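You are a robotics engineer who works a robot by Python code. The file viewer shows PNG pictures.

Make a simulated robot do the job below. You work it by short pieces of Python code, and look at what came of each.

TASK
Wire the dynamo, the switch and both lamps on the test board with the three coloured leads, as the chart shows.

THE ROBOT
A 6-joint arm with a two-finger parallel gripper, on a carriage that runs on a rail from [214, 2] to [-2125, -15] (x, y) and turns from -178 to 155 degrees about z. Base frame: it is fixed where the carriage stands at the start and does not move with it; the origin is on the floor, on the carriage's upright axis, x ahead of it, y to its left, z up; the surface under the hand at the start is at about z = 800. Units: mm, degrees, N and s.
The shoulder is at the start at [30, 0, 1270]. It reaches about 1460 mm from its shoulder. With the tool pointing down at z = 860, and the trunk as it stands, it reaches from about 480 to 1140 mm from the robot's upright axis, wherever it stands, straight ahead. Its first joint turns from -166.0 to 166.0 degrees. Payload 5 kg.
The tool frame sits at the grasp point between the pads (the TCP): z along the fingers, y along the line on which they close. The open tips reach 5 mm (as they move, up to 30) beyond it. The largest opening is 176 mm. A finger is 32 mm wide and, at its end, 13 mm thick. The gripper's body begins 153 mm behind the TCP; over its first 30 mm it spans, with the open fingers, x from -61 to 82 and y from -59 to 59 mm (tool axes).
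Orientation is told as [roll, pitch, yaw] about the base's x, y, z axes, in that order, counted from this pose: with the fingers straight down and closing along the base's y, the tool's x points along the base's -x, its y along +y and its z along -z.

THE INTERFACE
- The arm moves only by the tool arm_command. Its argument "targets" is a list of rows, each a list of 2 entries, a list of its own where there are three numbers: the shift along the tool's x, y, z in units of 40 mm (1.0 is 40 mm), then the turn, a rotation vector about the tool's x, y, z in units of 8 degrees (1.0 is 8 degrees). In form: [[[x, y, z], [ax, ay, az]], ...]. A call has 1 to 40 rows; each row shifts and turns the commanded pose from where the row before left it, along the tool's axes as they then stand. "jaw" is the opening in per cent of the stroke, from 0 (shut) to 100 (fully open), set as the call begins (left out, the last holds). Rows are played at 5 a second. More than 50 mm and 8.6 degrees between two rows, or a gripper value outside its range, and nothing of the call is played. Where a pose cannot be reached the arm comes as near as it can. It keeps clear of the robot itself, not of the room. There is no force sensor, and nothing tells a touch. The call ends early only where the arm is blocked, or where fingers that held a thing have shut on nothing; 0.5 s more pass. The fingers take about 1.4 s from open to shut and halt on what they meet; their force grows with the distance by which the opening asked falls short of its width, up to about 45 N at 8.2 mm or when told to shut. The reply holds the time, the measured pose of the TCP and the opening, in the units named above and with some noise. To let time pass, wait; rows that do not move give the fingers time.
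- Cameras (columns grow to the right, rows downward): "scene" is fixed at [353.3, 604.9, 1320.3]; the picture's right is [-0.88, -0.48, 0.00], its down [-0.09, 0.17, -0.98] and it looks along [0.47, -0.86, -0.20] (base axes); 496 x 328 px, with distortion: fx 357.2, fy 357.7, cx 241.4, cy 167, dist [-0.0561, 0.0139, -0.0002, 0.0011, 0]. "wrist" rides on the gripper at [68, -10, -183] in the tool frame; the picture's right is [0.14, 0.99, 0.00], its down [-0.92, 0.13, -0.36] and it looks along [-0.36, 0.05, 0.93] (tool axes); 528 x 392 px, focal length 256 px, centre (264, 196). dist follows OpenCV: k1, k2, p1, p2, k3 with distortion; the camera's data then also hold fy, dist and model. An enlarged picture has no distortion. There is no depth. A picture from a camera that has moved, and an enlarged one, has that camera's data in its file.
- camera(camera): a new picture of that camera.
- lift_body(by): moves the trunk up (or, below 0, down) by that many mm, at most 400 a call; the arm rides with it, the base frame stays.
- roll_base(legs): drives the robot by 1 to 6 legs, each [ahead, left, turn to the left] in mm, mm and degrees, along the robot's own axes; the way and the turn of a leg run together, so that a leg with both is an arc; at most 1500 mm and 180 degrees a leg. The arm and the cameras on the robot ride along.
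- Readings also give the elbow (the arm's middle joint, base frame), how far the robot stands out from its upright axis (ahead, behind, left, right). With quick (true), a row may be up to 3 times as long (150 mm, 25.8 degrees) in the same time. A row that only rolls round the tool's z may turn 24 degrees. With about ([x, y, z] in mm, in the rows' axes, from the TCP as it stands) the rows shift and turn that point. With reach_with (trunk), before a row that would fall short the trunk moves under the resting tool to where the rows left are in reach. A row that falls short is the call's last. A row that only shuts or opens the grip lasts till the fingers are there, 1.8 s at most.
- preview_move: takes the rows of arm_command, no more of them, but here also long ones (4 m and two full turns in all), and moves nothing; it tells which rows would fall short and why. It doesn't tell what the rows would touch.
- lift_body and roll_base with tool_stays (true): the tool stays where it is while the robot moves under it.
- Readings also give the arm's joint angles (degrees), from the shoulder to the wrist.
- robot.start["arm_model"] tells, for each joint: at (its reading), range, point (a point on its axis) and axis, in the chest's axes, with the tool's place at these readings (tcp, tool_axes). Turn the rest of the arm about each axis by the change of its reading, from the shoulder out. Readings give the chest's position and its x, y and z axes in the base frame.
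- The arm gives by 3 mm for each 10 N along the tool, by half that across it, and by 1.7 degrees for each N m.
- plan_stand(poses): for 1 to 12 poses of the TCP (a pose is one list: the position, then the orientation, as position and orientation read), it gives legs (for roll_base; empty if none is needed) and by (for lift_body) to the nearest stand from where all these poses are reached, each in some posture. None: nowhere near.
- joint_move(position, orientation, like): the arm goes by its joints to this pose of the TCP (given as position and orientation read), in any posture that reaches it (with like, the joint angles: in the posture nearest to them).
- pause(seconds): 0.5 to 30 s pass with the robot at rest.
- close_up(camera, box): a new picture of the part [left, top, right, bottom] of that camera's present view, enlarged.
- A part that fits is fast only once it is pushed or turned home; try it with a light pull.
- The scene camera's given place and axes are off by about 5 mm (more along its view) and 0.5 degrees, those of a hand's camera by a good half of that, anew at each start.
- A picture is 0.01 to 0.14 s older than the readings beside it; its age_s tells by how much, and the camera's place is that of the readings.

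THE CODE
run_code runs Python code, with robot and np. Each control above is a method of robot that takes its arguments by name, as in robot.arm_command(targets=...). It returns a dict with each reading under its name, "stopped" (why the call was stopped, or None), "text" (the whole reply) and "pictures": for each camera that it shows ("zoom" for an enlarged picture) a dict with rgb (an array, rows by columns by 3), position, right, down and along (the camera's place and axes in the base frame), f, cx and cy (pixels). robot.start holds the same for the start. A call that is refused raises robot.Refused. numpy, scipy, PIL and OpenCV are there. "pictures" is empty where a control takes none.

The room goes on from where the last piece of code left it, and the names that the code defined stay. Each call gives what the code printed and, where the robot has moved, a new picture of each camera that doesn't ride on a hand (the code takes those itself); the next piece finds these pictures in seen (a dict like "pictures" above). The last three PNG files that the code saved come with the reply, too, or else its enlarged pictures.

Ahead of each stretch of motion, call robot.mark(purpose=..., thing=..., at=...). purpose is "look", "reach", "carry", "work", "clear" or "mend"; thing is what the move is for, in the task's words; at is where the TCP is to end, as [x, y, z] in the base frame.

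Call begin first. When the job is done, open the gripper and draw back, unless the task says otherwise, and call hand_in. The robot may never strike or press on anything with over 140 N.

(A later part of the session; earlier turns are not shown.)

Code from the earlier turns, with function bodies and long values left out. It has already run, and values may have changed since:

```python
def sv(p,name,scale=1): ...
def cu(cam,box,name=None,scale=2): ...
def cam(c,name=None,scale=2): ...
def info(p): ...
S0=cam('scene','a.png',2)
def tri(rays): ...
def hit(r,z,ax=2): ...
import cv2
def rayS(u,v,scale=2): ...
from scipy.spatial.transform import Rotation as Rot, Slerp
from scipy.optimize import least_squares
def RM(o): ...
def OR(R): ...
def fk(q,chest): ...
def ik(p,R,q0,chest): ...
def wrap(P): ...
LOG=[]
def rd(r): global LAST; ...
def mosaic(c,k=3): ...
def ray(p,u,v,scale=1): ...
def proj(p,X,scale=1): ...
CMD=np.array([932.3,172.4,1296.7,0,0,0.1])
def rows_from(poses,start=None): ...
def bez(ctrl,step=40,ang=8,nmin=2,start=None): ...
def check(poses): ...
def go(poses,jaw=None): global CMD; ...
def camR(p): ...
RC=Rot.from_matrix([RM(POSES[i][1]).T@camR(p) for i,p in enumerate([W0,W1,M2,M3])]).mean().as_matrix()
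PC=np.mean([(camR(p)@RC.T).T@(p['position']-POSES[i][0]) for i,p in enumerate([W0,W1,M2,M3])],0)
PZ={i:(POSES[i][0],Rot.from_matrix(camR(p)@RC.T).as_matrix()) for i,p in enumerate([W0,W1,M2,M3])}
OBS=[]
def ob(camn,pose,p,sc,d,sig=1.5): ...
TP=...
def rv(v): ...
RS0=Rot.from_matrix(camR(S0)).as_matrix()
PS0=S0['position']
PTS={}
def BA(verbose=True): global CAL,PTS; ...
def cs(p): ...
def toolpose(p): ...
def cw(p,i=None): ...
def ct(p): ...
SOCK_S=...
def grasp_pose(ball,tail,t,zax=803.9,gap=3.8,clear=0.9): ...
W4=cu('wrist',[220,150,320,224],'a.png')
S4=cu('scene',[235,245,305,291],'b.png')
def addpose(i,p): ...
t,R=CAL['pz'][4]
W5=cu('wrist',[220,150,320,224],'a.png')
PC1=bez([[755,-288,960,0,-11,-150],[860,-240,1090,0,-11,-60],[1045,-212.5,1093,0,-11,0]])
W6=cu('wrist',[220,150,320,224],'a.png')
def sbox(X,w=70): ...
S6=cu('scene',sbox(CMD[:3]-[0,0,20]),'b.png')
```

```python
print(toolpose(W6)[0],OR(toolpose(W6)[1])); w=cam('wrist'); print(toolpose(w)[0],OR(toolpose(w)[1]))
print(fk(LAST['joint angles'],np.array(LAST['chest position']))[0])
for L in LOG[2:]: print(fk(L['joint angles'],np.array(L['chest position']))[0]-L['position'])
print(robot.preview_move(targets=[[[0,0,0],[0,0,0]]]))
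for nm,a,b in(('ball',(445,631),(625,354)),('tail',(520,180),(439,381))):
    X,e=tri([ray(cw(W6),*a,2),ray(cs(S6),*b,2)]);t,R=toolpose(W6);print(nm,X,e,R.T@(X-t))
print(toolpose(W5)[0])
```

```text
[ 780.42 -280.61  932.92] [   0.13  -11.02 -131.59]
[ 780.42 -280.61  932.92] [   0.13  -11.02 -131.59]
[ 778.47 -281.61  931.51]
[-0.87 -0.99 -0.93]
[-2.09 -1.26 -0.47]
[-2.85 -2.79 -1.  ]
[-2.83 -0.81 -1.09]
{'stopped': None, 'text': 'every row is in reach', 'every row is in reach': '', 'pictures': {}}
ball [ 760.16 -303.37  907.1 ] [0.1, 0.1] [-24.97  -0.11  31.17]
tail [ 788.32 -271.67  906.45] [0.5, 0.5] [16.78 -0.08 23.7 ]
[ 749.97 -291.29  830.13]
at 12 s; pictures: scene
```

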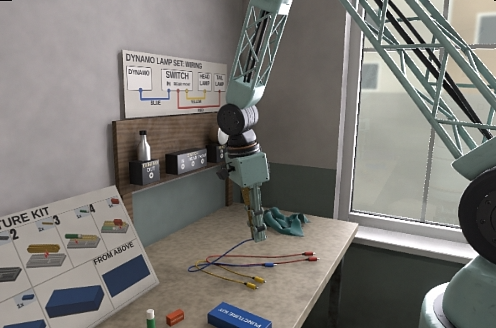

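```python
print(ik(CMD[:3]+[-2.5,-1.3,-1],RM(CMD[3:]),LAST['joint angles'],np.array(LAST['chest position'])))
addpose(6,W6); ob('s',6,S6,2,{'cback':(547,411)},4)
OBS.pop()
go(PC1[4:])
M7=mosaic('wrist');sv(M7,'a.png')
W7=cu('wrist',[215,150,345,280],'b.png')
S7=cu('scene',[115,140,345,300],'c.png')
print(toolpose(W7)[0])
```

```text
(array([ 21.69,  34.81,   0.  , 121.9 , -21.93,  28.78, 129.58]), np.float64(3.297400865573162e-13))
pose 6 [-0.88  0.19  0.32] [-0.07 -0.12  0.01]
{'stopped': None, 'time': 16.3, 'position': [1048.9, -213.3, 1091.3], 'orientation': [0.2, -11.0, -0.2], 'grip_width': 12.7, 'joint angles': [16.0, 33.7, 0.0, 96.2, 5.0, 39.7, -19.3], 'chest position': [196.3, 1.4, 1169.0], 'robot x, y, heading': [195.8, 1.8, -0.1]}
cmd [1045.  -212.5 1093.     0.   -11.     0. ] meas-cmd [ 3.9 -0.8 -1.7] [ 0.2  0.  -0.2]
[1048.73 -212.64 1091.84]
at 16 s; pictures: scene, a.png, b.png, c.png
```

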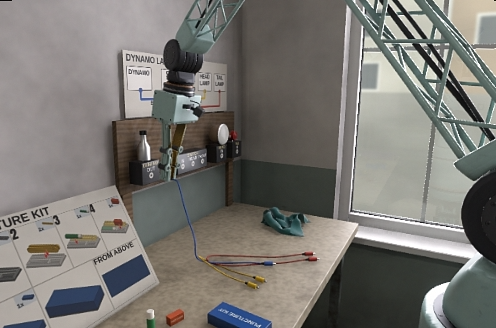

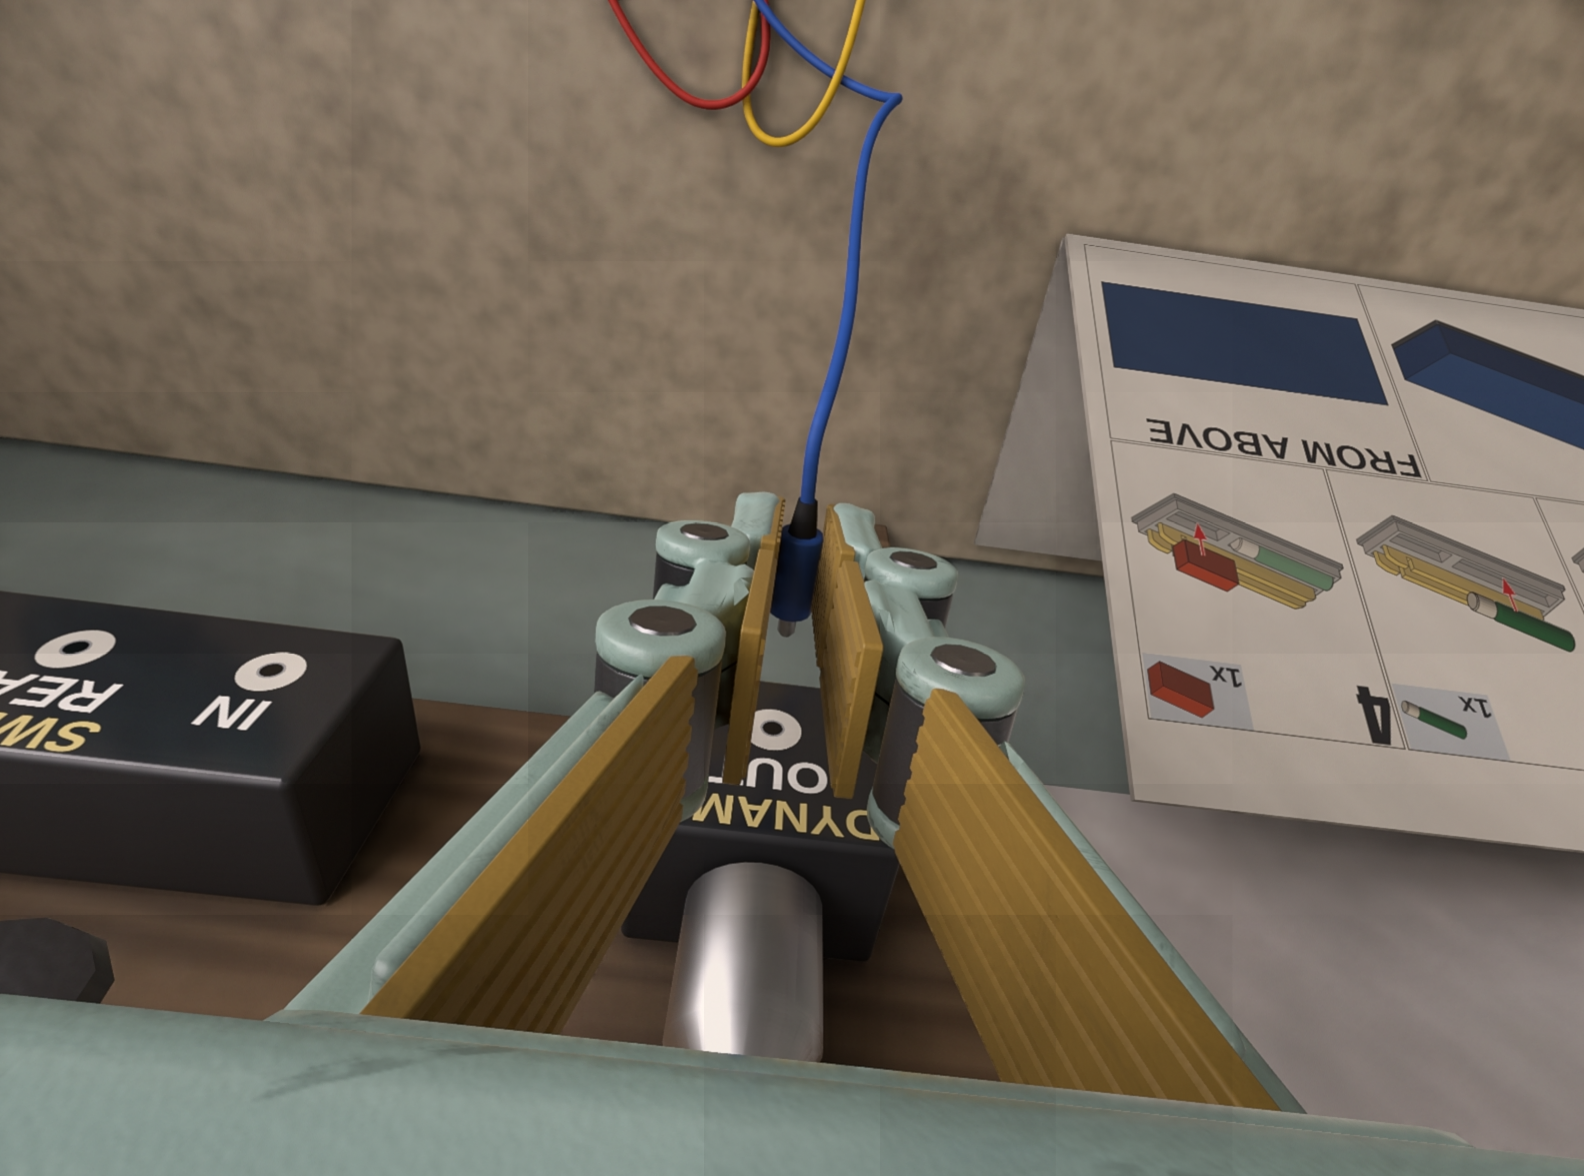

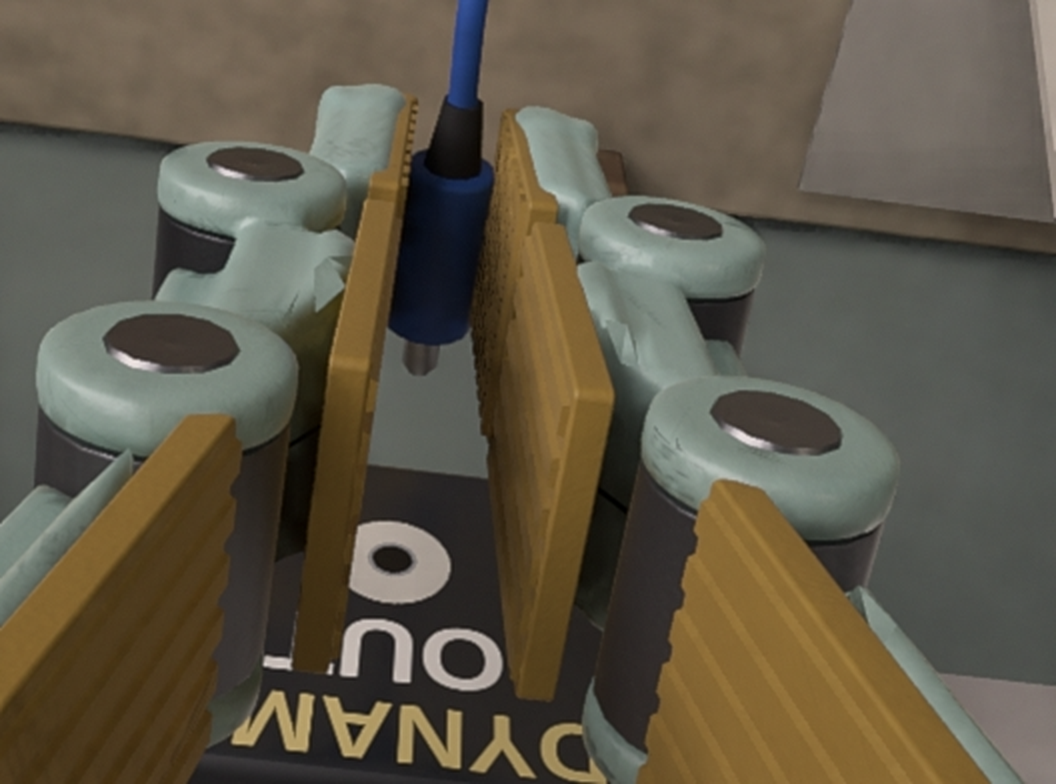

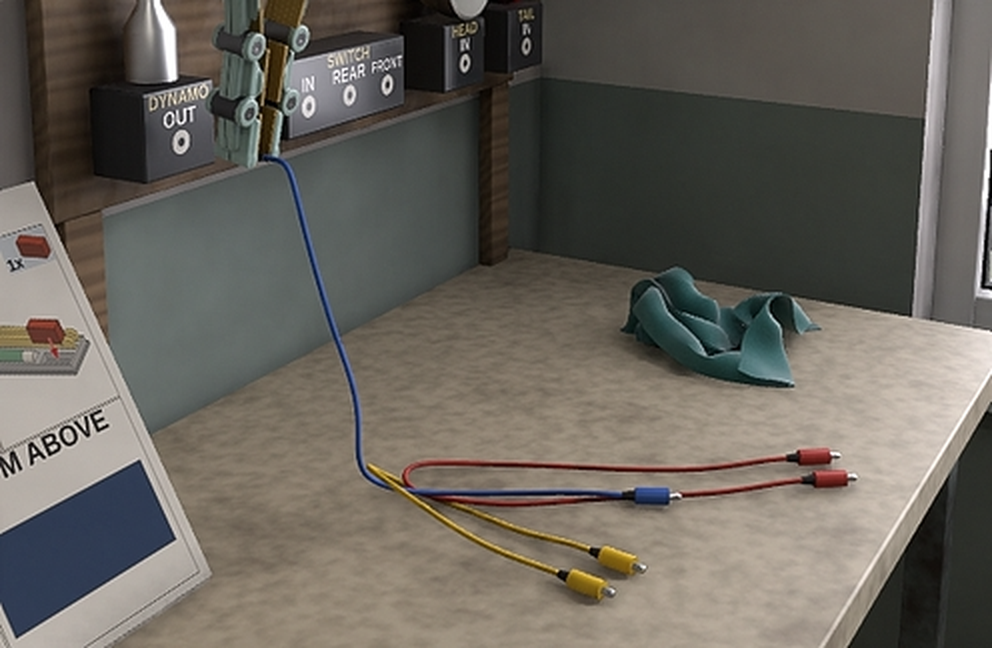

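```python
from scipy.ndimage import map_coordinates, gaussian_filter
def ringfit(p,X0,q,draw=None,rin=3.9,rout=10.0):
    """refine ring centre (on plane x=const) from inner edge + outer edge; q calibrated cam"""
    g=gaussian_filter(p['rgb'].astype(float).min(2),.8); X=np.array(X0,float)
    th=np.linspace(0,2*np.pi,72,endpoint=False);U=np.c_[0*th,np.cos(th),np.sin(th)]
    def samp(Xs):
        uv=proj(q,Xs.reshape(-1,3));return map_coordinates(g,[uv[:,1],uv[:,0]],order=1,mode='nearest').reshape(Xs.shape[:-1])
    best=max(((samp(X+[0,a,b]+U*5).mean()+samp(X+[0,a,b]+U*9).mean()-samp(X+[0,a,b]+U*2.5).mean()-samp(X+[0,a,b]+U*11.5).mean(),a,b) for a in np.arange(-6,6.1,.75) for b in np.arange(-6,6.1,.75)))
    X+=[0,best[1],best[2]]
    for it in range(3):
        E=[]
        for r0,sg in((rin,1),(rout,-1)):
            rr=np.linspace(r0-1.8,r0+1.8,73);v=samp(X+rr[None,:,None]*U[:,None,:]);d=sg*np.gradient(gaussian_filter(v,(0,3)),axis=1)
            k=d.argmax(1);ok=d.max(1)>.55*np.percentile(d.max(1),70)
            E.append((rr[k][:,None]*U[:,1:])[ok])
        s=least_squares(lambda x:np.r_[np.linalg.norm(E[0]-x[:2],axis=1)-x[2],np.linalg.norm(E[1]-x[:2],axis=1)-x[3]],[0,0,rin,rout],loss='cauchy',f_scale=.15)
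        X[1:]+=s.x[:2]
    return proj(q,X),s.x[2:],np.median(abs(s.fun))
SK={nm:hit(ray(cs(p),*uv,2),1115.8,0) for nm,(p,uv) in SOCK_S.items()}
def wbox(X,w=88):
    q=cw(cam('wrist'));u,v=proj(q,X);u=np.clip(u,w/2,528-w/2);return [u-w/2,v-w*.371,u+w/2,v+w*.371]
addpose(7,W7)
OBS=[o for o in OBS if not(o[0]=='s' and o[2]=='OUT')]
for nm in SK:
    p=cu('scene',sbox(SK[nm],80));uv,rr,e=ringfit(p,SK[nm],cs(p));print('s',nm,uv,rr,e);ob('s',7,p,1,{nm:uv},.3)
for nm in('OUT','IN','REAR'):
    p=cu('wrist',wbox(SK[nm]));uv,rr,e=ringfit(p,SK[nm],cw(p));print('w',nm,uv,rr,e);ob('w',7,p,1,{nm:uv},.5)
BA(['OUT','IN','REAR','b1b'] ) if False else None
W7b=cu('wrist',[212,190,300,256],'a.png'); W7c=cu('wrist',[220,150,320,224],'b.png')
S7b=cu('scene',[138,140,208,186],'c.png')
```

```text
pose 7 [-0.17  0.66  0.54] [-0.13  0.02  0.09]
s OUT [250.72 164.79] [3.39 9.47] 0.11379764013412275
s IN [249.68 164.83] [3.54 9.41] 0.1392684006192655
s REAR [250.09 164.95] [3.38 9.41] 0.1297776665557986
s FRONT [250.14 164.48] [3.21 9.35] 0.1501953573307615
s HEAD [250.11 164.58] [3.32 9.49] 0.13769169812402637
s TAIL [250.31 164.86] [3.18 9.44] 0.163287167849834
w OUT [261.39 206.58] [3.19 9.25] 0.0921717056707625
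w IN [253.25 212.91] [3.16 9.41] 0.11252251579474559
w REAR [151.7  216.78] [3.15 9.34] 0.10286794063776039
at 16 s; pictures: a.png, b.png, c.png
```

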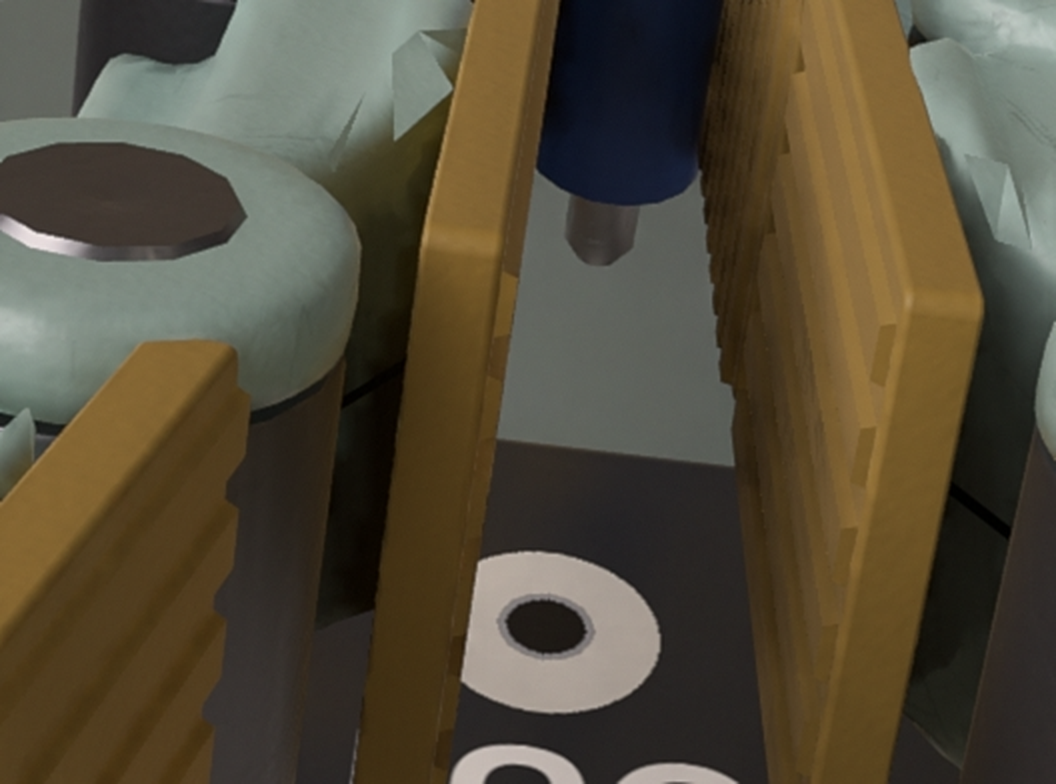

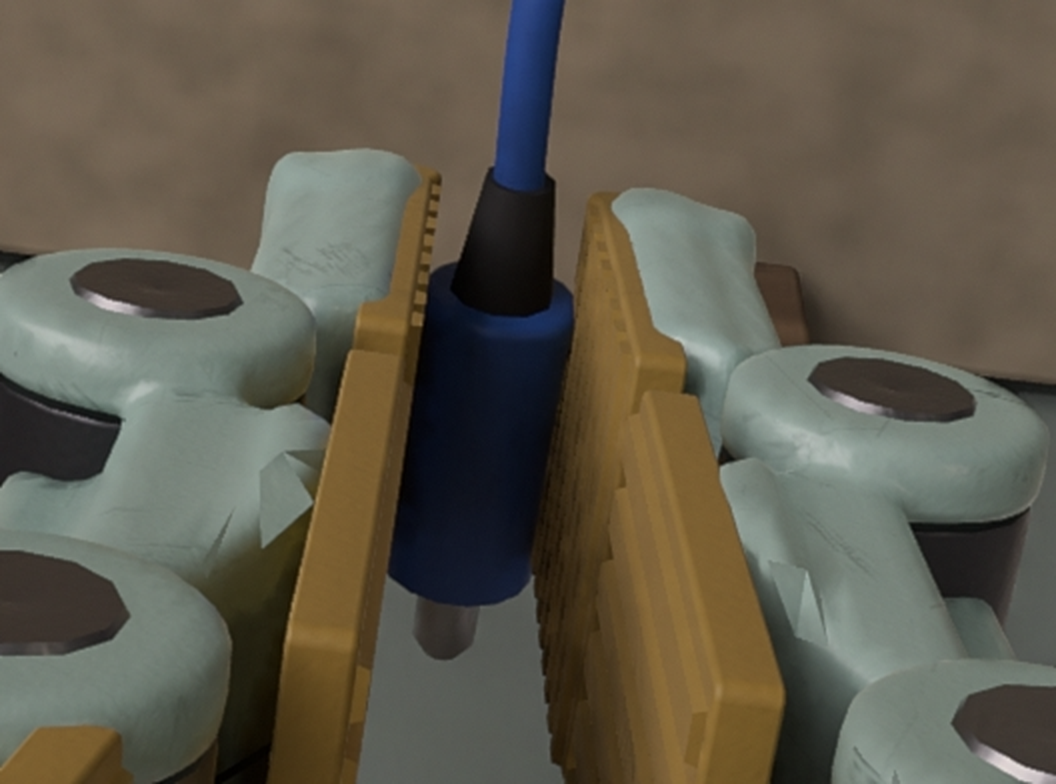

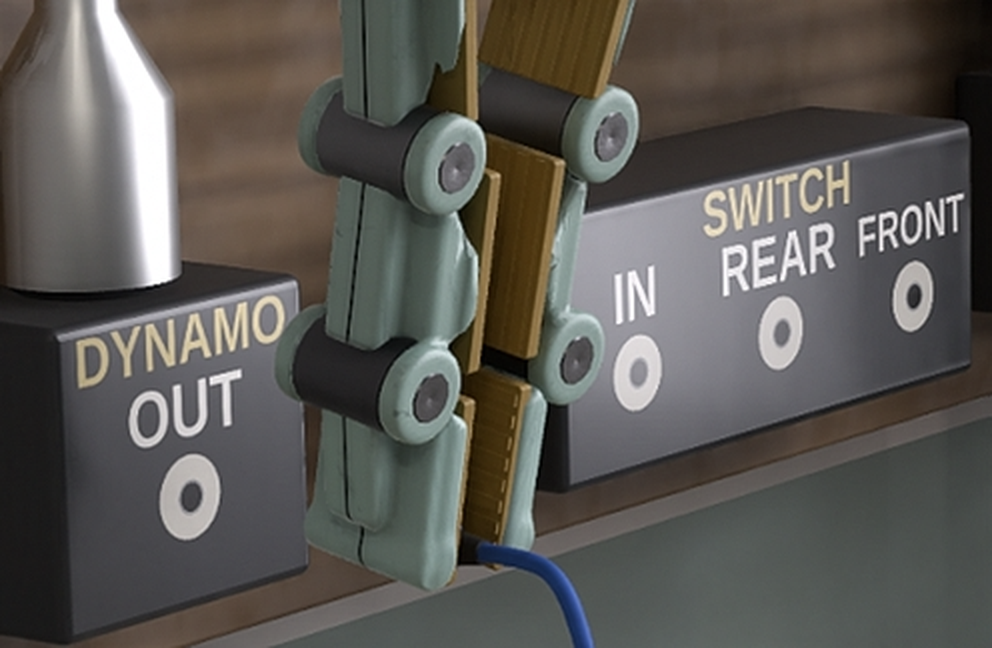

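```python
ob('w',7,W7c,2,{'T:k1-':(157,286),'T:k1+':(891,387),'T:b2t':(521,179),'T:b2b':(445,630)},2)
ob('w',7,W7,2,{'T:k2-':(171,342),'T:k2+':(777,420)},2)
ob('s',7,S7b,2,{'T:k1+':(431,398),'T:k1-':(577,360),'T:k2+':(457,168),'T:k2-':(612,136),'T:b2t':(481,551)},1.5)
ob('s',6,S6,2,{'T:k1-':(447,252),'T:k1+':(362,171),'T:k2-':(409,24),'T:b2t':(439,381),'T:b2b':(624,354)},1.5)
def BA(verbose=True):
    global CAL,PTS
    allN=sorted({o[2] for o in OBS if o[2] not in TP}); ids=sorted(PZ)
    names=[];X0=[]
    for n in allN:
        rs=[];views=set()
        for c,i,k,x,y,s in OBS:
            if k==n:
                R,p=(RS0,PS0) if c=='s' else (PZ[i][1]@RC,PZ[i][0]+PZ[i][1]@PC)
                d=R@np.array([x,y,1]);d/=np.linalg.norm(d)
                if n[:2]=='T:': p=PZ[i][1].T@(p-PZ[i][0]);d=PZ[i][1].T@d;views.add('w' if c=='w' else i)
                else: views.add('s' if c=='s' else i)
                rs.append((p,d))
        if len(views)>1: names.append(n);X0.append(PTS.get(n,tri(rs)[0]))
    O=[o for o in OBS if o[2] in TP or o[2] in names]
    x0=np.r_[np.zeros(12),[16,5,29],np.zeros(6*len(ids)),np.ravel(X0)]
    def un(x):
        D=x[15:15+6*len(ids)].reshape(-1,6);RR=rv(D[:,3:])
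        pz={i:(PZ[i][0]+D[j,:3],RR[j]@PZ[i][1]) for j,i in enumerate(ids)}
        return dict(PS=PS0+x[:3],RS=rv(x[3:6])@RS0,PC=PC+x[6:9],RC=rv(x[9:12])@RC,g=x[12:15],pz=pz,X=dict(zip(names,x[15+6*len(ids):].reshape(-1,3))))
    def f(x):
        c=un(x);res=[]
        for cn,i,k,u,v,s in O:
            p,R=c['pz'][i]
            X=p+R@np.array(TP[k](c['g'])) if k in TP else (p+R@c['X'][k] if k[:2]=='T:' else c['X'][k])
            d=c['RS'].T@(X-c['PS']) if cn=='s' else c['RC'].T@(R.T@(X-p)-c['PC'])
            res+= [(d[0]/d[2]-u)/s,(d[1]/d[2]-v)/s]
        pr=np.r_[x[:3]/5,x[3:6]/.5,x[6:9]/2.5,x[9:12]/.3,(x[12:15]-[15.5,5,29.5])/[1,1,1],x[15:15+6*len(ids)]/np.tile([.5]*3+[.08]*3,len(ids))]
        return np.r_[res,pr]
    s=least_squares(f,x0); CAL=un(s.x); PTS=CAL['X']
    sd=np.sqrt(np.diag(np.linalg.inv(s.jac.T@s.jac)))
    print('rms',np.sqrt(np.mean(s.fun[:2*len(O)]**2)),'cal',s.x[:15],'\nsd',sd[:15])
    for j,o in enumerate(O):
        if np.hypot(*s.fun[2*j:2*j+2])>2.2: print(' big',o[:3],s.fun[2*j:2*j+2])
    if verbose:
        for n,e in zip(names,sd[15+6*len(ids):].reshape(-1,3)):
            if verbose is True or n in verbose: print(n,PTS[n],e)
    print('lastpose corr',s.x[9+6*len(ids):15+6*len(ids)])
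BA()
t,R=CAL['pz'][7]
print('ball',t+R@PTS['T:b2b'],'tail',t+R@PTS['T:b2t'],'sock-ball',PTS['OUT']-(t+R@PTS['T:b2b']))
```

```text
rms 0.4797792122972115 cal [ 3.41 -7.62  1.98  0.04  0.85  0.28  1.11 -0.74  1.45  0.38 -0.01 -0.15
 15.69  4.25 29.48] 
sd [1.31 1.2  1.71 0.08 0.08 0.08 0.37 0.34 0.73 0.07 0.08 0.08 0.16 0.71
 0.74]
BL [1116.61 -173.13 1044.26] [1.82 1.62 1.8 ]
BR [1118.59 -251.08 1043.6 ] [1.94 1.89 1.94]
IN [1118.48 -372.85 1068.03] [0.85 0.83 1.07]
OUT [1117.05 -212.59 1068.33] [0.49 0.51 0.9 ]
REAR [1119.36 -433.36 1067.79] [1.06 1.22 1.18]
T:b2b [-24.45  -0.14  29.98] [0.33 0.23 0.89]
T:b2t [17.36 -0.   22.47] [0.24 0.2  0.82]
T:k1+ [ 17.59  23.5  -16.88] [0.25 0.22 0.8 ]
T:k1- [ 17.6  -23.8  -16.85] [0.26 0.21 0.79]
T:k2+ [ 17.68  24.78 -66.88] [0.33 0.27 0.79]
T:k2- [ 17.77 -25.02 -67.22] [0.31 0.26 0.77]
TL [1117.54 -175.02 1110.98] [1.81 1.58 1.68]
TR [1116.58 -249.33 1112.09] [1.93 1.86 1.8 ]
b1b [ 745.26 -342.23  805.36] [0.38 0.51 0.92]
b1t [ 781.89 -320.31  805.15] [0.35 0.46 0.92]
b2b [ 724.96 -307.39  805.59] [0.37 0.43 0.87]
b2t [ 761.97 -285.83  805.39] [0.35 0.41 0.88]
cl [ 747.16 -613.44  800.74] [0.94 2.6  1.8 ]
r1b [ 665.76 -481.76  804.97] [0.66 1.41 1.3 ]
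r1t [ 700.25 -455.47  805.16] [0.66 1.37 1.29]
r2b [ 641.91 -449.13  805.46] [0.63 1.35 1.25]
r2t [ 676.42 -423.65  804.89] [0.63 1.3  1.24]
y1b [ 729.23 -232.73  805.52] [0.39 0.4  0.87]
y1t [ 771.83 -237.89  805.12] [0.37 0.4  0.9 ]
y2b [ 733.84 -193.09  805.56] [0.39 0.39 0.86]
y2t [ 776.48 -198.14  805.13] [0.38 0.39 0.88]
lastpose corr [-0.28  0.   -0.14 -0.    0.03 -0.04]
ball [1078.24 -213.14 1066.65] tail [1035.76 -212.87 1066.07] sock-ball [38.81  0.55  1.68]
at 16 s; pictures: none, as the robot has not moved
```

```python
def aim(t,R,ballT,target,dori=(0,0,0)):
    Rn=RM(OR(R)+np.array(dori)); tn=np.array(target)-Rn@ballT
    return CMD+np.r_[tn-t,dori]
def line(C,fr): return [CMD+(np.array(C)-CMD)*f for f in fr]
C=aim(t,R,PTS['T:b2b'],PTS['OUT']-[7,0,0],(0,.7,.6))
robot.mark(purpose='carry',thing='blue lead',at=(C[:3]+t-CMD[:3]).tolist())
go(line(C,[.35,.7,.92,1]))
W8=cu('wrist',[216,160,316,234],'a.png'); S8=cu('scene',[130,138,200,184],'b.png')
```

```text
{'stopped': None, 'time': 17.5, 'position': [1077.0, -213.5, 1093.1], 'orientation': [-0.1, -10.2, 0.5], 'grip_width': 12.7, 'joint angles': [15.3, 35.9, 0.0, 91.3, 4.1, 42.9, -18.4], 'chest position': [196.3, 1.4, 1169.0], 'robot x, y, heading': [195.7, 1.8, -0.1]}
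cmd [1077.11 -212.26 1095.04    0.    -10.3     0.6 ] meas-cmd [-0.11 -1.24 -1.94] [-0.1  0.1 -0.1]
at 18 s; pictures: scene, a.png, b.png
```

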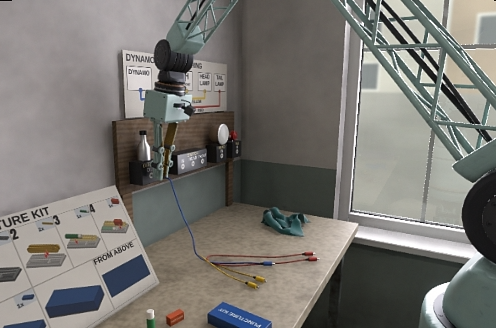

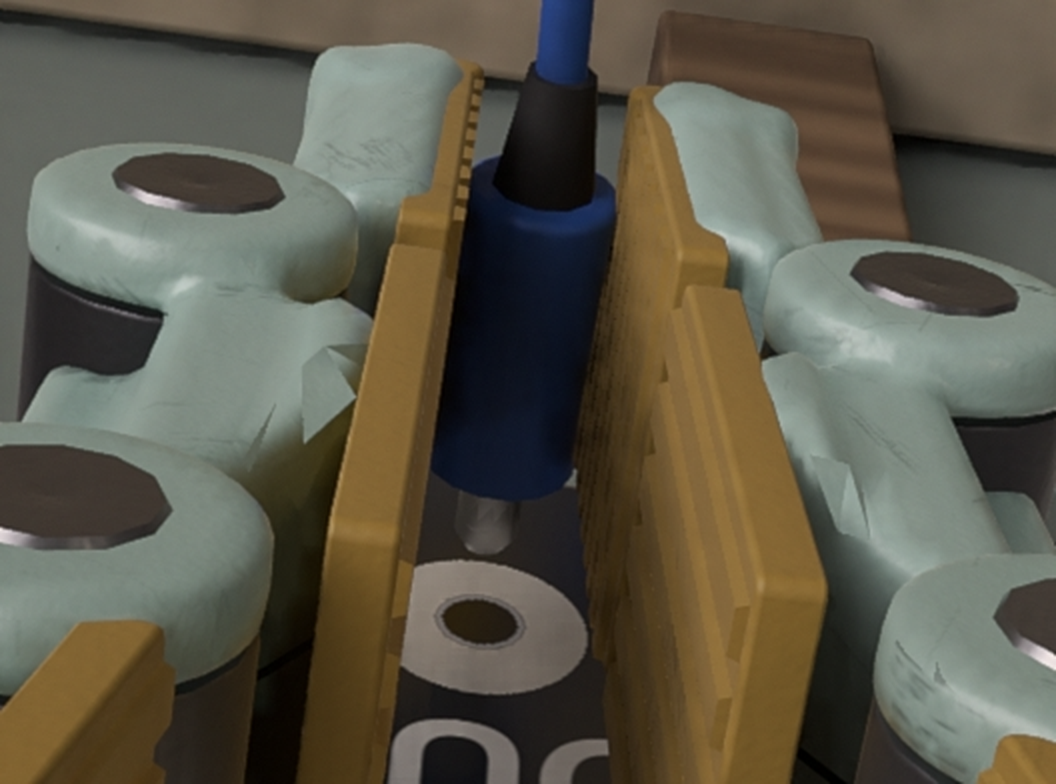

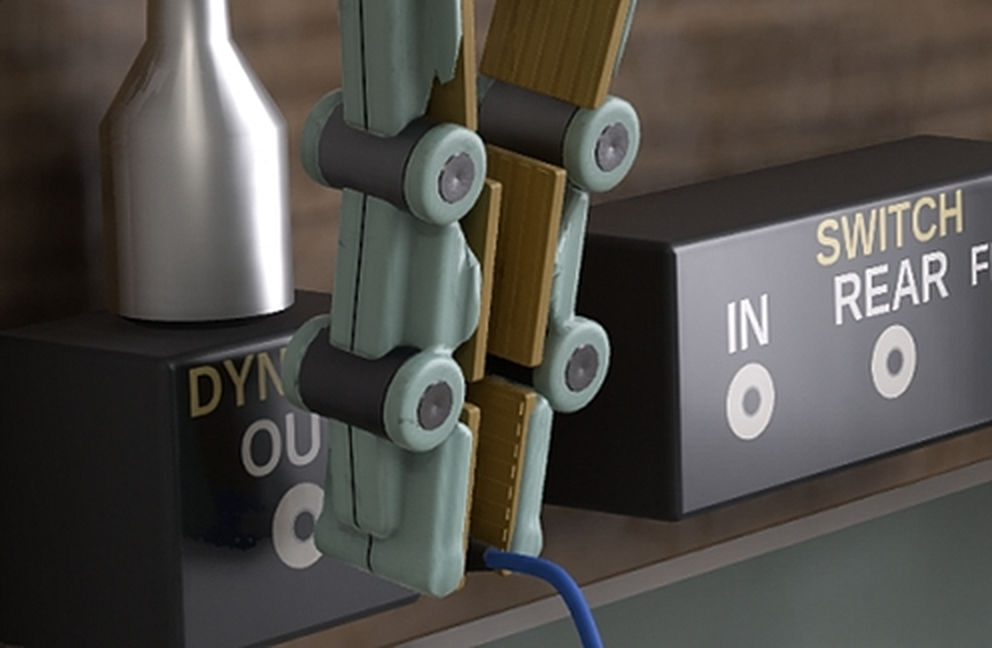

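```python
addpose(8,W8)
uv,rr,e=ringfit(W8,PTS['OUT'],cw(W8),rin=3.2,rout=9.4);print(uv*2,rr,e);ob('w',8,W8,1,{'OUT':uv},.5)
ob('s',8,S8,2,{'T:k1+':(434,404),'T:k1-':(581,366),'T:k2+':(457,178),'T:k2-':(612,146),'T:b2t':(487,558)},1.5)
BA(['OUT','IN','REAR','T:b2b','T:b2t'])
t,R=CAL['pz'][8]
print('ball',t+R@PTS['T:b2b'],'tail',t+R@PTS['T:b2t'],'sock-ball',PTS['OUT']-(t+R@PTS['T:b2b']))
```

```text
pose 8 [ 2.91  1.44 -0.28] [ 0.04 -0.22 -0.04]
[479.44 621.17] [3.16 9.09] 0.09993833279168118
rms 0.4895129822632944 cal [ 2.93 -7.48  1.6   0.01  0.82  0.3   1.16 -0.74  1.34  0.38 -0.01 -0.15
 15.71  4.18 29.38] 
sd [1.24 1.14 1.66 0.08 0.08 0.08 0.35 0.33 0.71 0.07 0.08 0.08 0.16 0.7
 0.74]
IN [1118.45 -372.5  1068.48] [0.8  0.73 1.  ]
OUT [1117.08 -212.3  1068.71] [0.42 0.39 0.85]
REAR [1119.29 -432.92 1068.29] [1.01 1.13 1.11]
T:b2b [-24.4   -0.14  29.81] [0.32 0.23 0.87]
T:b2t [17.36  0.04 22.37] [0.23 0.2  0.79]
lastpose corr [-0.17 -0.29 -0.37 -0.    0.02 -0.03]
ball [1107.62 -213.02 1067.62] tail [1065.2  -213.17 1067.48] sock-ball [9.46 0.72 1.09]
at 18 s; pictures: none, as the robot has not moved
```

```python
for i in range(3):
    w=cu('wrist',[216,160,316,234]);uv,rr,e=ringfit(w,PTS['OUT'],cw(w),rin=3.2,rout=9.4);print(uv*2,toolpose(w)[0],OR(toolpose(w)[1]))
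S8b=cu('scene',[130,138,200,184])
a=cv2.cvtColor(S8['rgb'],cv2.COLOR_RGB2GRAY).astype('float32');b=cv2.cvtColor(S8b['rgb'],cv2.COLOR_RGB2GRAY).astype('float32')
print(cv2.phaseCorrelate(a[40:280,160:280],b[40:280,160:280]))
```

```text
[479.46 621.11] [1079.91 -212.06 1092.82] [ -0.06 -10.42   0.46]
[479.51 621.11] [1079.91 -212.06 1092.82] [ -0.06 -10.42   0.46]
[479.47 621.16] [1079.91 -212.06 1092.82] [ -0.06 -10.42   0.46]
((0.008364938020122281, 0.0043825748587948965), 0.9979059578312768)
at 18 s; pictures: 140_zoom.png, 141_zoom.png, 142_zoom.png
```

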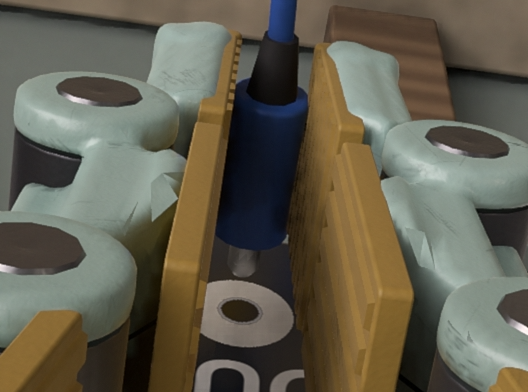

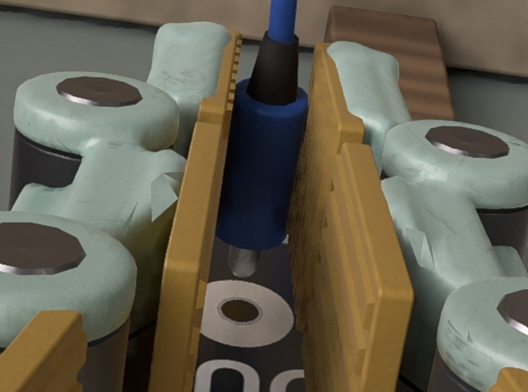

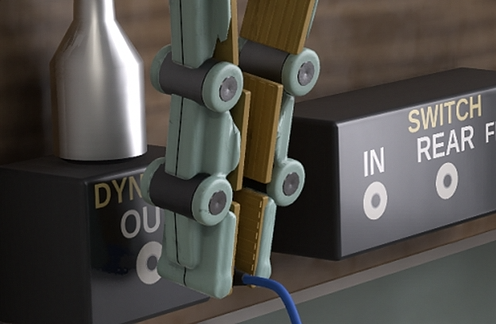

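```python
def track(pa,pb,uv,h=16,sr=45):
    """uv in scale-2 coordinates; same box"""
    a=cv2.resize(pa['rgb'],None,fx=2,fy=2,interpolation=cv2.INTER_CUBIC);b=cv2.resize(pb['rgb'],None,fx=2,fy=2,interpolation=cv2.INTER_CUBIC)
    u,v=int(round(uv[0])),int(round(uv[1]));h*=2;sr*=2
    x0,y0=max(0,u-h-sr),max(0,v-h-sr)
    m=cv2.matchTemplate(b[y0:v+h+sr,x0:u+h+sr],a[v-h:v+h,u-h:u+h],cv2.TM_CCOEFF_NORMED)
    j,i=np.unravel_index(m.argmax(),m.shape)
    sp=lambda l,c,r:.5*(l-r)/(l-2*c+r)
    return (uv[0]+x0+i+sp(*m[j,i-1:i+2])-(u-h),uv[1]+y0+j+sp(*m[j-1:j+2,i])-(v-h))
def locate(w,s,caps,sock=None,ball=None):
    """tool position from scene caps (+ ring in wrist picture)"""
    t0,R=toolpose(w);R=Rot.from_matrix([R,RM(LAST['orientation'])]).mean().as_matrix();t0=(t0+LAST['position'])/2
    uv=None
    if sock:
        uv,rr,e=ringfit(w,PTS[sock],cw(w),rin=3.2,rout=9.4);print('ring',uv*2,rr,round(e,2))
    def f(x):
        t=t0+x[:3];Rr=rv(x[3:])@R
        res=[(proj(cs(s),t+Rr@PTS[k],2)-np.array(c))/1.2 for k,c in caps.items()]
        if sock: res.append((proj(ct(w),Rr.T@(PTS[sock]-t))-uv)/.5)
        return np.r_[np.ravel(res),x[:3]/.8,x[3:]/.08]
    r=least_squares(f,np.zeros(6));t=t0+r.x[:3];R=rv(r.x[3:])@R
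    print('tool',t,OR(R),'vs read',r.x[:3],'maxres',abs(r.fun).max().round(1),'tool-cmd',t-CMD[:3])
    if sock and ball is not None: print('sock-ball',PTS[sock]-t-R@ball)
    return t,R
K8={'T:k1+':(434,404),'T:k1-':(581,366),'T:k2+':(457,178),'T:k2-':(612,146)}
robot.mark(purpose='work',thing='blue lead into dynamo OUT',at=[1094,-212,1094])
go([CMD+[3.5,.8,1.2,0,0,0],CMD+[6,.8,1.2,0,0,0]])
W9=cu('wrist',[216,160,316,234],'a.png'); S9=cu('scene',[130,138,200,184],'b.png')
t,R=locate(W9,S9,{k:track(S8,S9,c) for k,c in K8.items()},'OUT',PTS['T:b2b'])
```

```text
{'stopped': None, 'time': 18.5, 'position': [1084.4, -211.2, 1095.1], 'orientation': [-0.1, -10.2, 0.5], 'grip_width': 12.7, 'joint angles': [15.1, 36.3, 0.0, 90.3, 4.0, 43.5, -18.0], 'chest position': [196.4, 1.5, 1169.0], 'robot x, y, heading': [195.8, 1.8, -0.1]}
cmd [1083.11 -211.46 1096.24    0.    -10.3     0.6 ] meas-cmd [ 1.29  0.26 -1.14] [-0.1  0.1 -0.1]
ring [468.55 542.77] [2.88 9.61] 0.08
tool [1084.65 -211.15 1095.03] [ -0.09 -10.24   0.47] vs read [-0.3  -0.36 -0.01] maxres 1.1 tool-cmd [ 1.53  0.31 -1.21]
sock-ball [ 3.11 -1.2  -1.32]
at 18 s; pictures: scene, a.png, b.png
```

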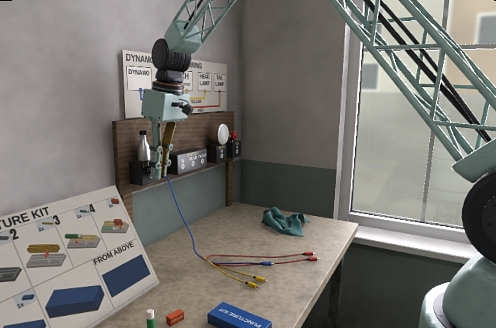

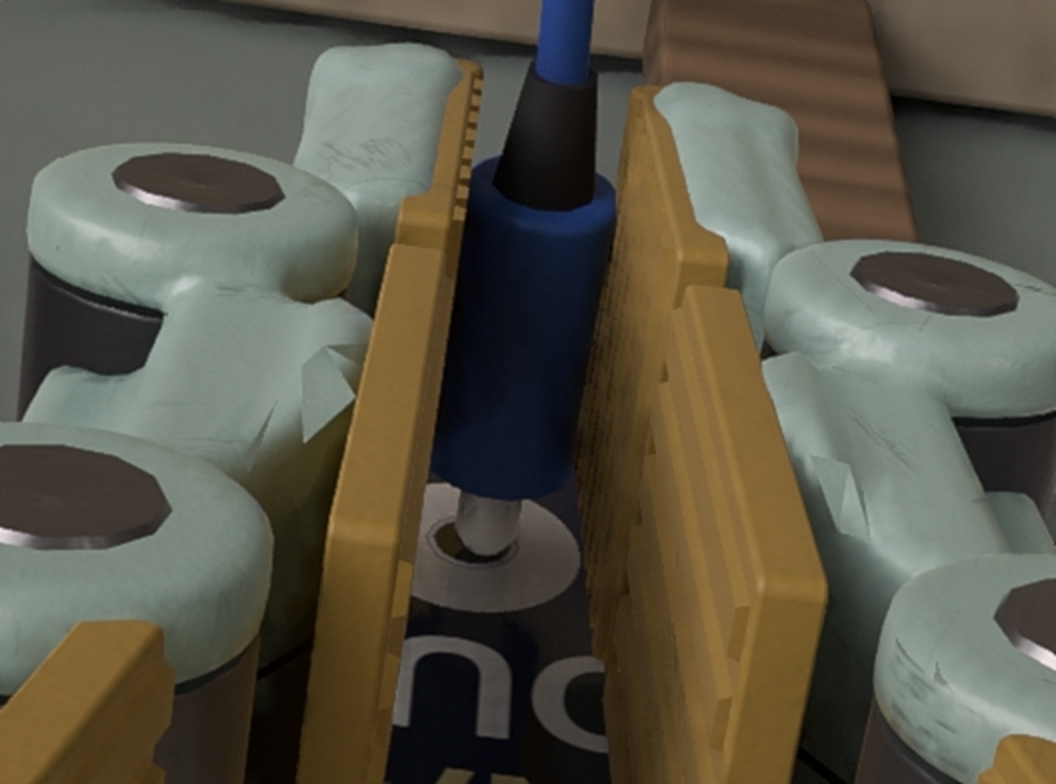

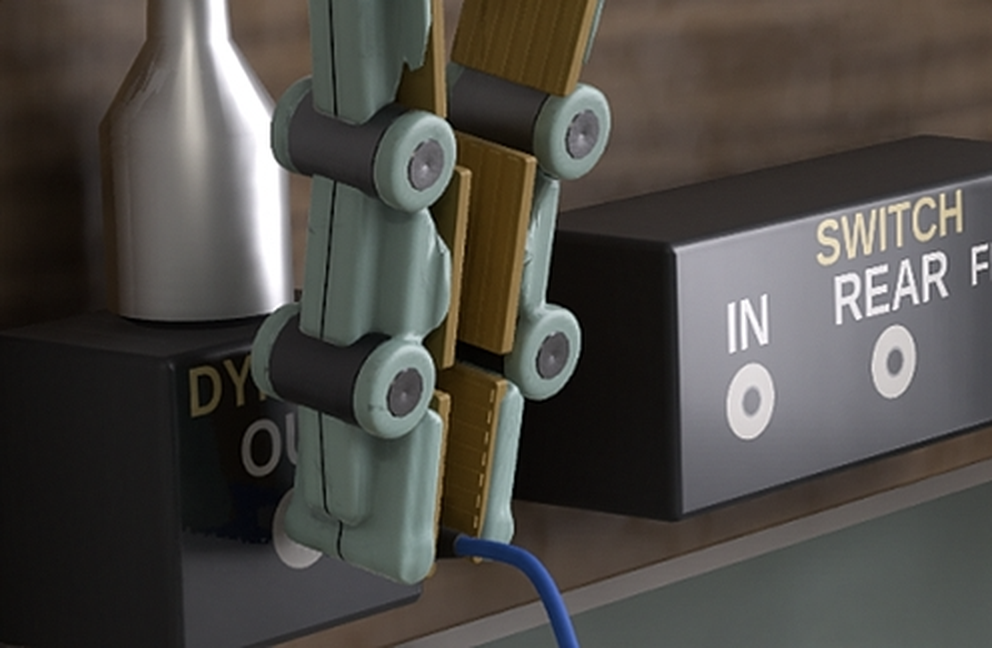

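```python
go([CMD+[0.8,-1.0,-1.1,0,0,0],CMD+[2.5,-1.0,-1.1,0,0,0],CMD+[4.5,-1.0,-1.1,0,0,0]])
W9=cu('wrist',[216,160,316,234],'a.png'); S9=cu('scene',[130,138,200,184],'b.png')
t,R=locate(W9,S9,{k:track(S8,S9,c) for k,c in K8.items()},'OUT',PTS['T:b2b'])
```

```text
{'stopped': None, 'time': 19.3, 'position': [1087.7, -212.8, 1094.6], 'orientation': [0.1, -10.1, 0.4], 'grip_width': 12.7, 'joint angles': [15.2, 36.7, 0.0, 89.5, 4.1, 44.1, -18.3], 'chest position': [196.2, 1.5, 1169.0], 'robot x, y, heading': [195.7, 1.8, -0.1]}
cmd [1087.61 -212.46 1095.14    0.    -10.3     0.6 ] meas-cmd [ 0.09 -0.34 -0.54] [ 0.1  0.2 -0.2]
ring [486.14 523.44] [3.26 9.66] 0.14
tool [1087.63 -212.37 1094.22] [  0.07 -10.05   0.44] vs read [ 0.51 -0.17 -0.14] maxres 1.2 tool-cmd [ 0.01  0.09 -0.92]
sock-ball [ 0.21 -0.06 -0.42]
at 19 s; pictures: scene, a.png, b.png
```

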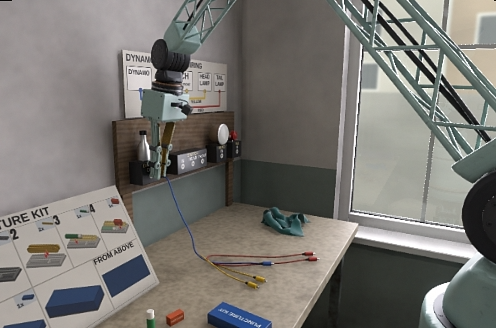

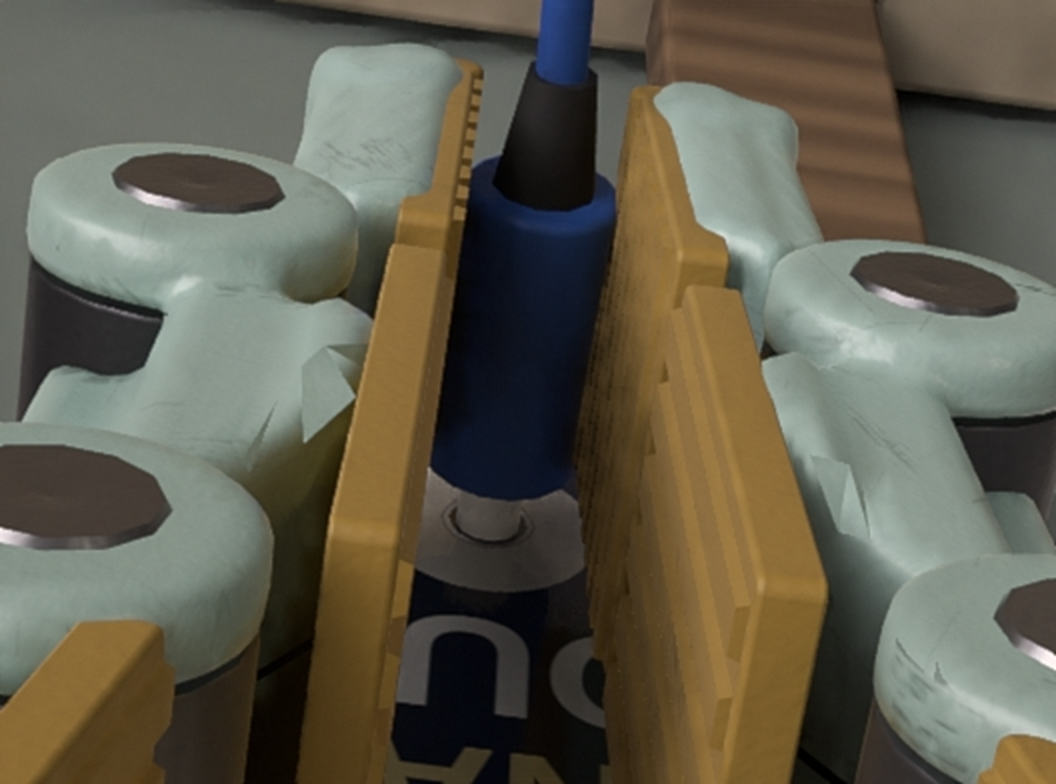

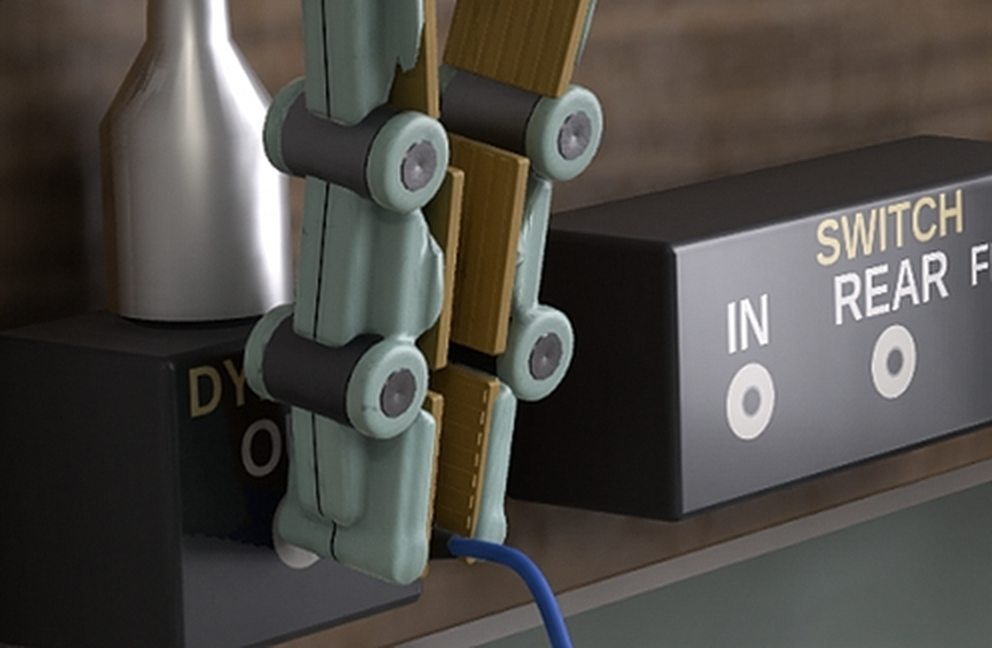

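```python
go([CMD+[d,0,-.3,0,0,0] for d in (2.5,5,7.5,9)])
W9=cu('wrist',[216,160,316,234],'a.png'); S9=cu('scene',[130,138,200,184],'b.png')
t,R=locate(W9,S9,{k:track(S8,S9,c) for k,c in K8.items()}); print(PTS['OUT']-t-R@PTS['T:b2b'])
```

```text
{'stopped': None, 'time': 20.6, 'position': [1094.2, -212.3, 1093.8], 'orientation': [0.1, -10.0, 0.3], 'grip_width': 12.7, 'joint angles': [15.0, 37.3, 0.0, 88.3, 3.9, 44.9, -17.9], 'chest position': [195.9, 1.5, 1169.0], 'robot x, y, heading': [195.8, 1.8, -0.1]}
cmd [1096.61 -212.46 1094.84    0.    -10.3     0.6 ] meas-cmd [-2.41  0.16 -1.04] [ 0.1  0.3 -0.3]
tool [1095.18 -212.45 1094.2 ] [ 0.04 -9.98  0.39] vs read [ 0.16 -0.    0.02] maxres 0.7 tool-cmd [-1.43  0.01 -0.64]
[-7.31  0.07 -0.36]
at 21 s; pictures: scene, a.png, b.png
```

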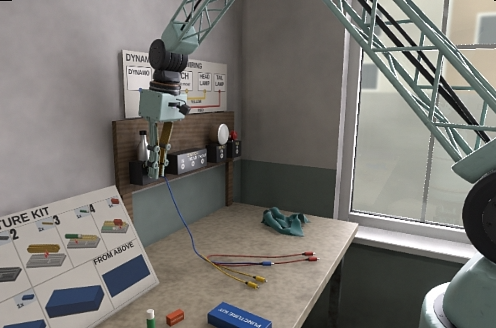

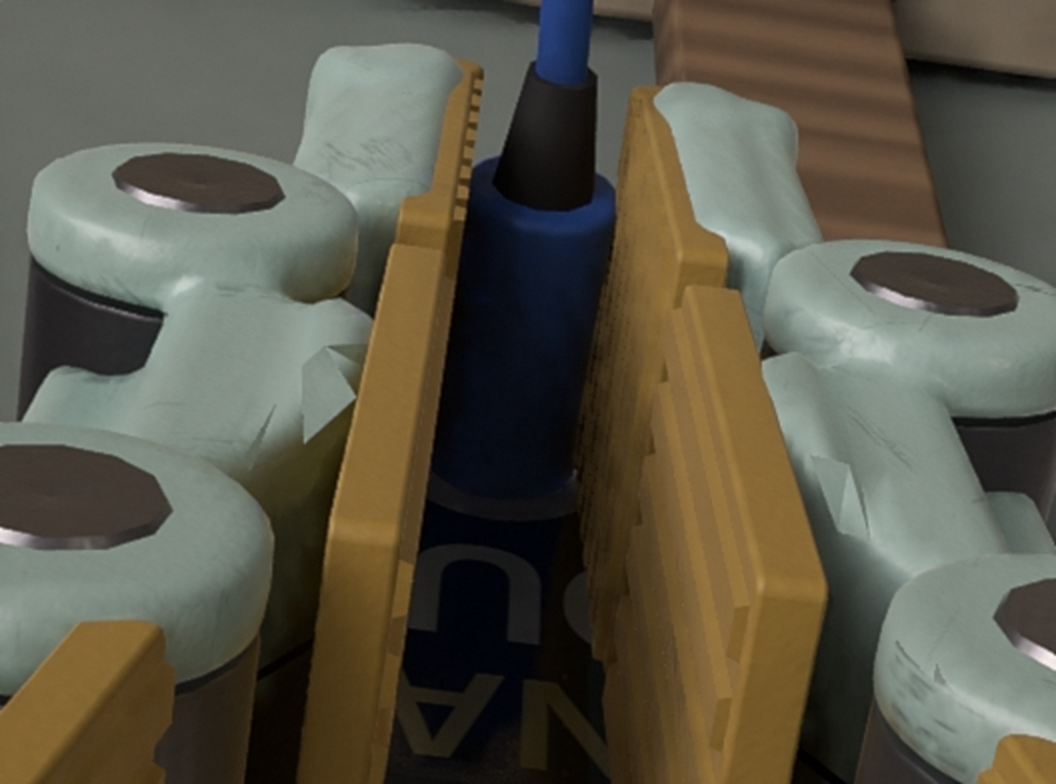

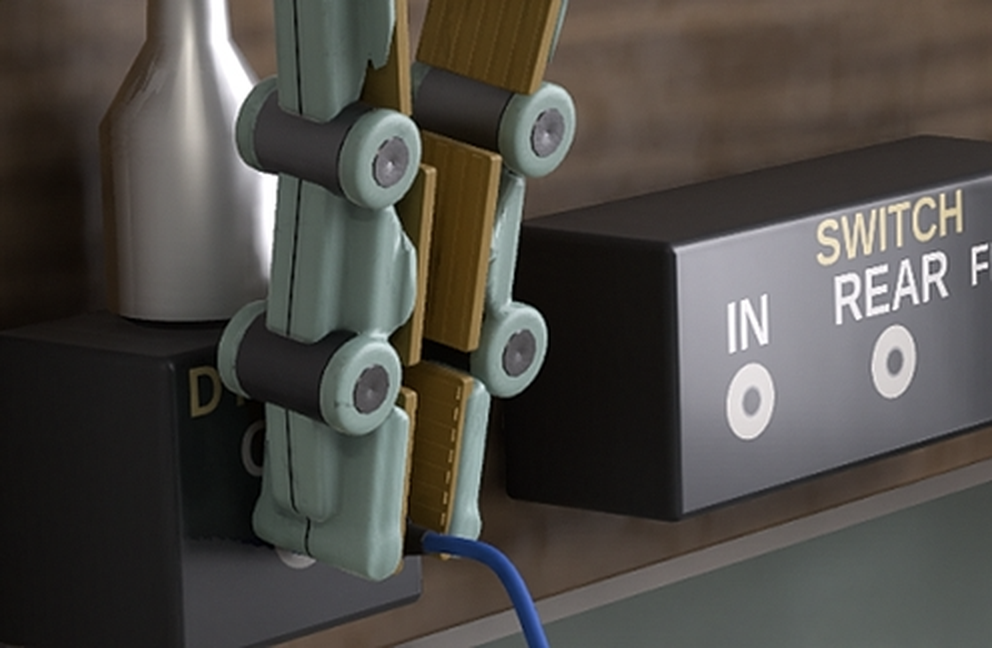

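```python
Wa,Sa=W9,S9
go([CMD+[d,0,0,0,0,0] for d in (1,2)])
W9=cu('wrist',[216,160,316,234],'a.png'); S9=cu('scene',[130,138,200,184])
t,R=locate(W9,S9,{k:track(S8,S9,c) for k,c in K8.items()}); print(PTS['OUT']-t-R@PTS['T:b2b'])
print(track(Wa,W9,(505,620),h=30,sr=20),track(Wa,W9,(545,190),h=25,sr=20))
```

```text
{'stopped': None, 'time': 21.4, 'position': [1094.4, -212.4, 1094.0], 'orientation': [0.2, -9.7, 0.5], 'grip_width': 12.7, 'joint angles': [14.9, 37.5, 0.0, 87.8, 3.7, 45.6, -17.8], 'chest position': [196.5, 1.9, 1169.5], 'robot x, y, heading': [195.6, 1.8, -0.1]}
cmd [1098.61 -212.46 1094.84    0.    -10.3     0.6 ] meas-cmd [-4.21  0.06 -0.84] [ 0.2  0.6 -0.1]
tool [1094.87 -211.73 1094.56] [ 0.14 -9.6   0.57] vs read [0.32 0.13 0.06] maxres 0.7 tool-cmd [-3.75  0.73 -0.28]
[-6.82 -0.8  -0.52]
(np.float64(505.6449263393879), np.float64(617.7715019285679)) (np.float64(544.8672282993793), np.float64(189.88962504267693))
at 21 s; pictures: scene, a.png
```

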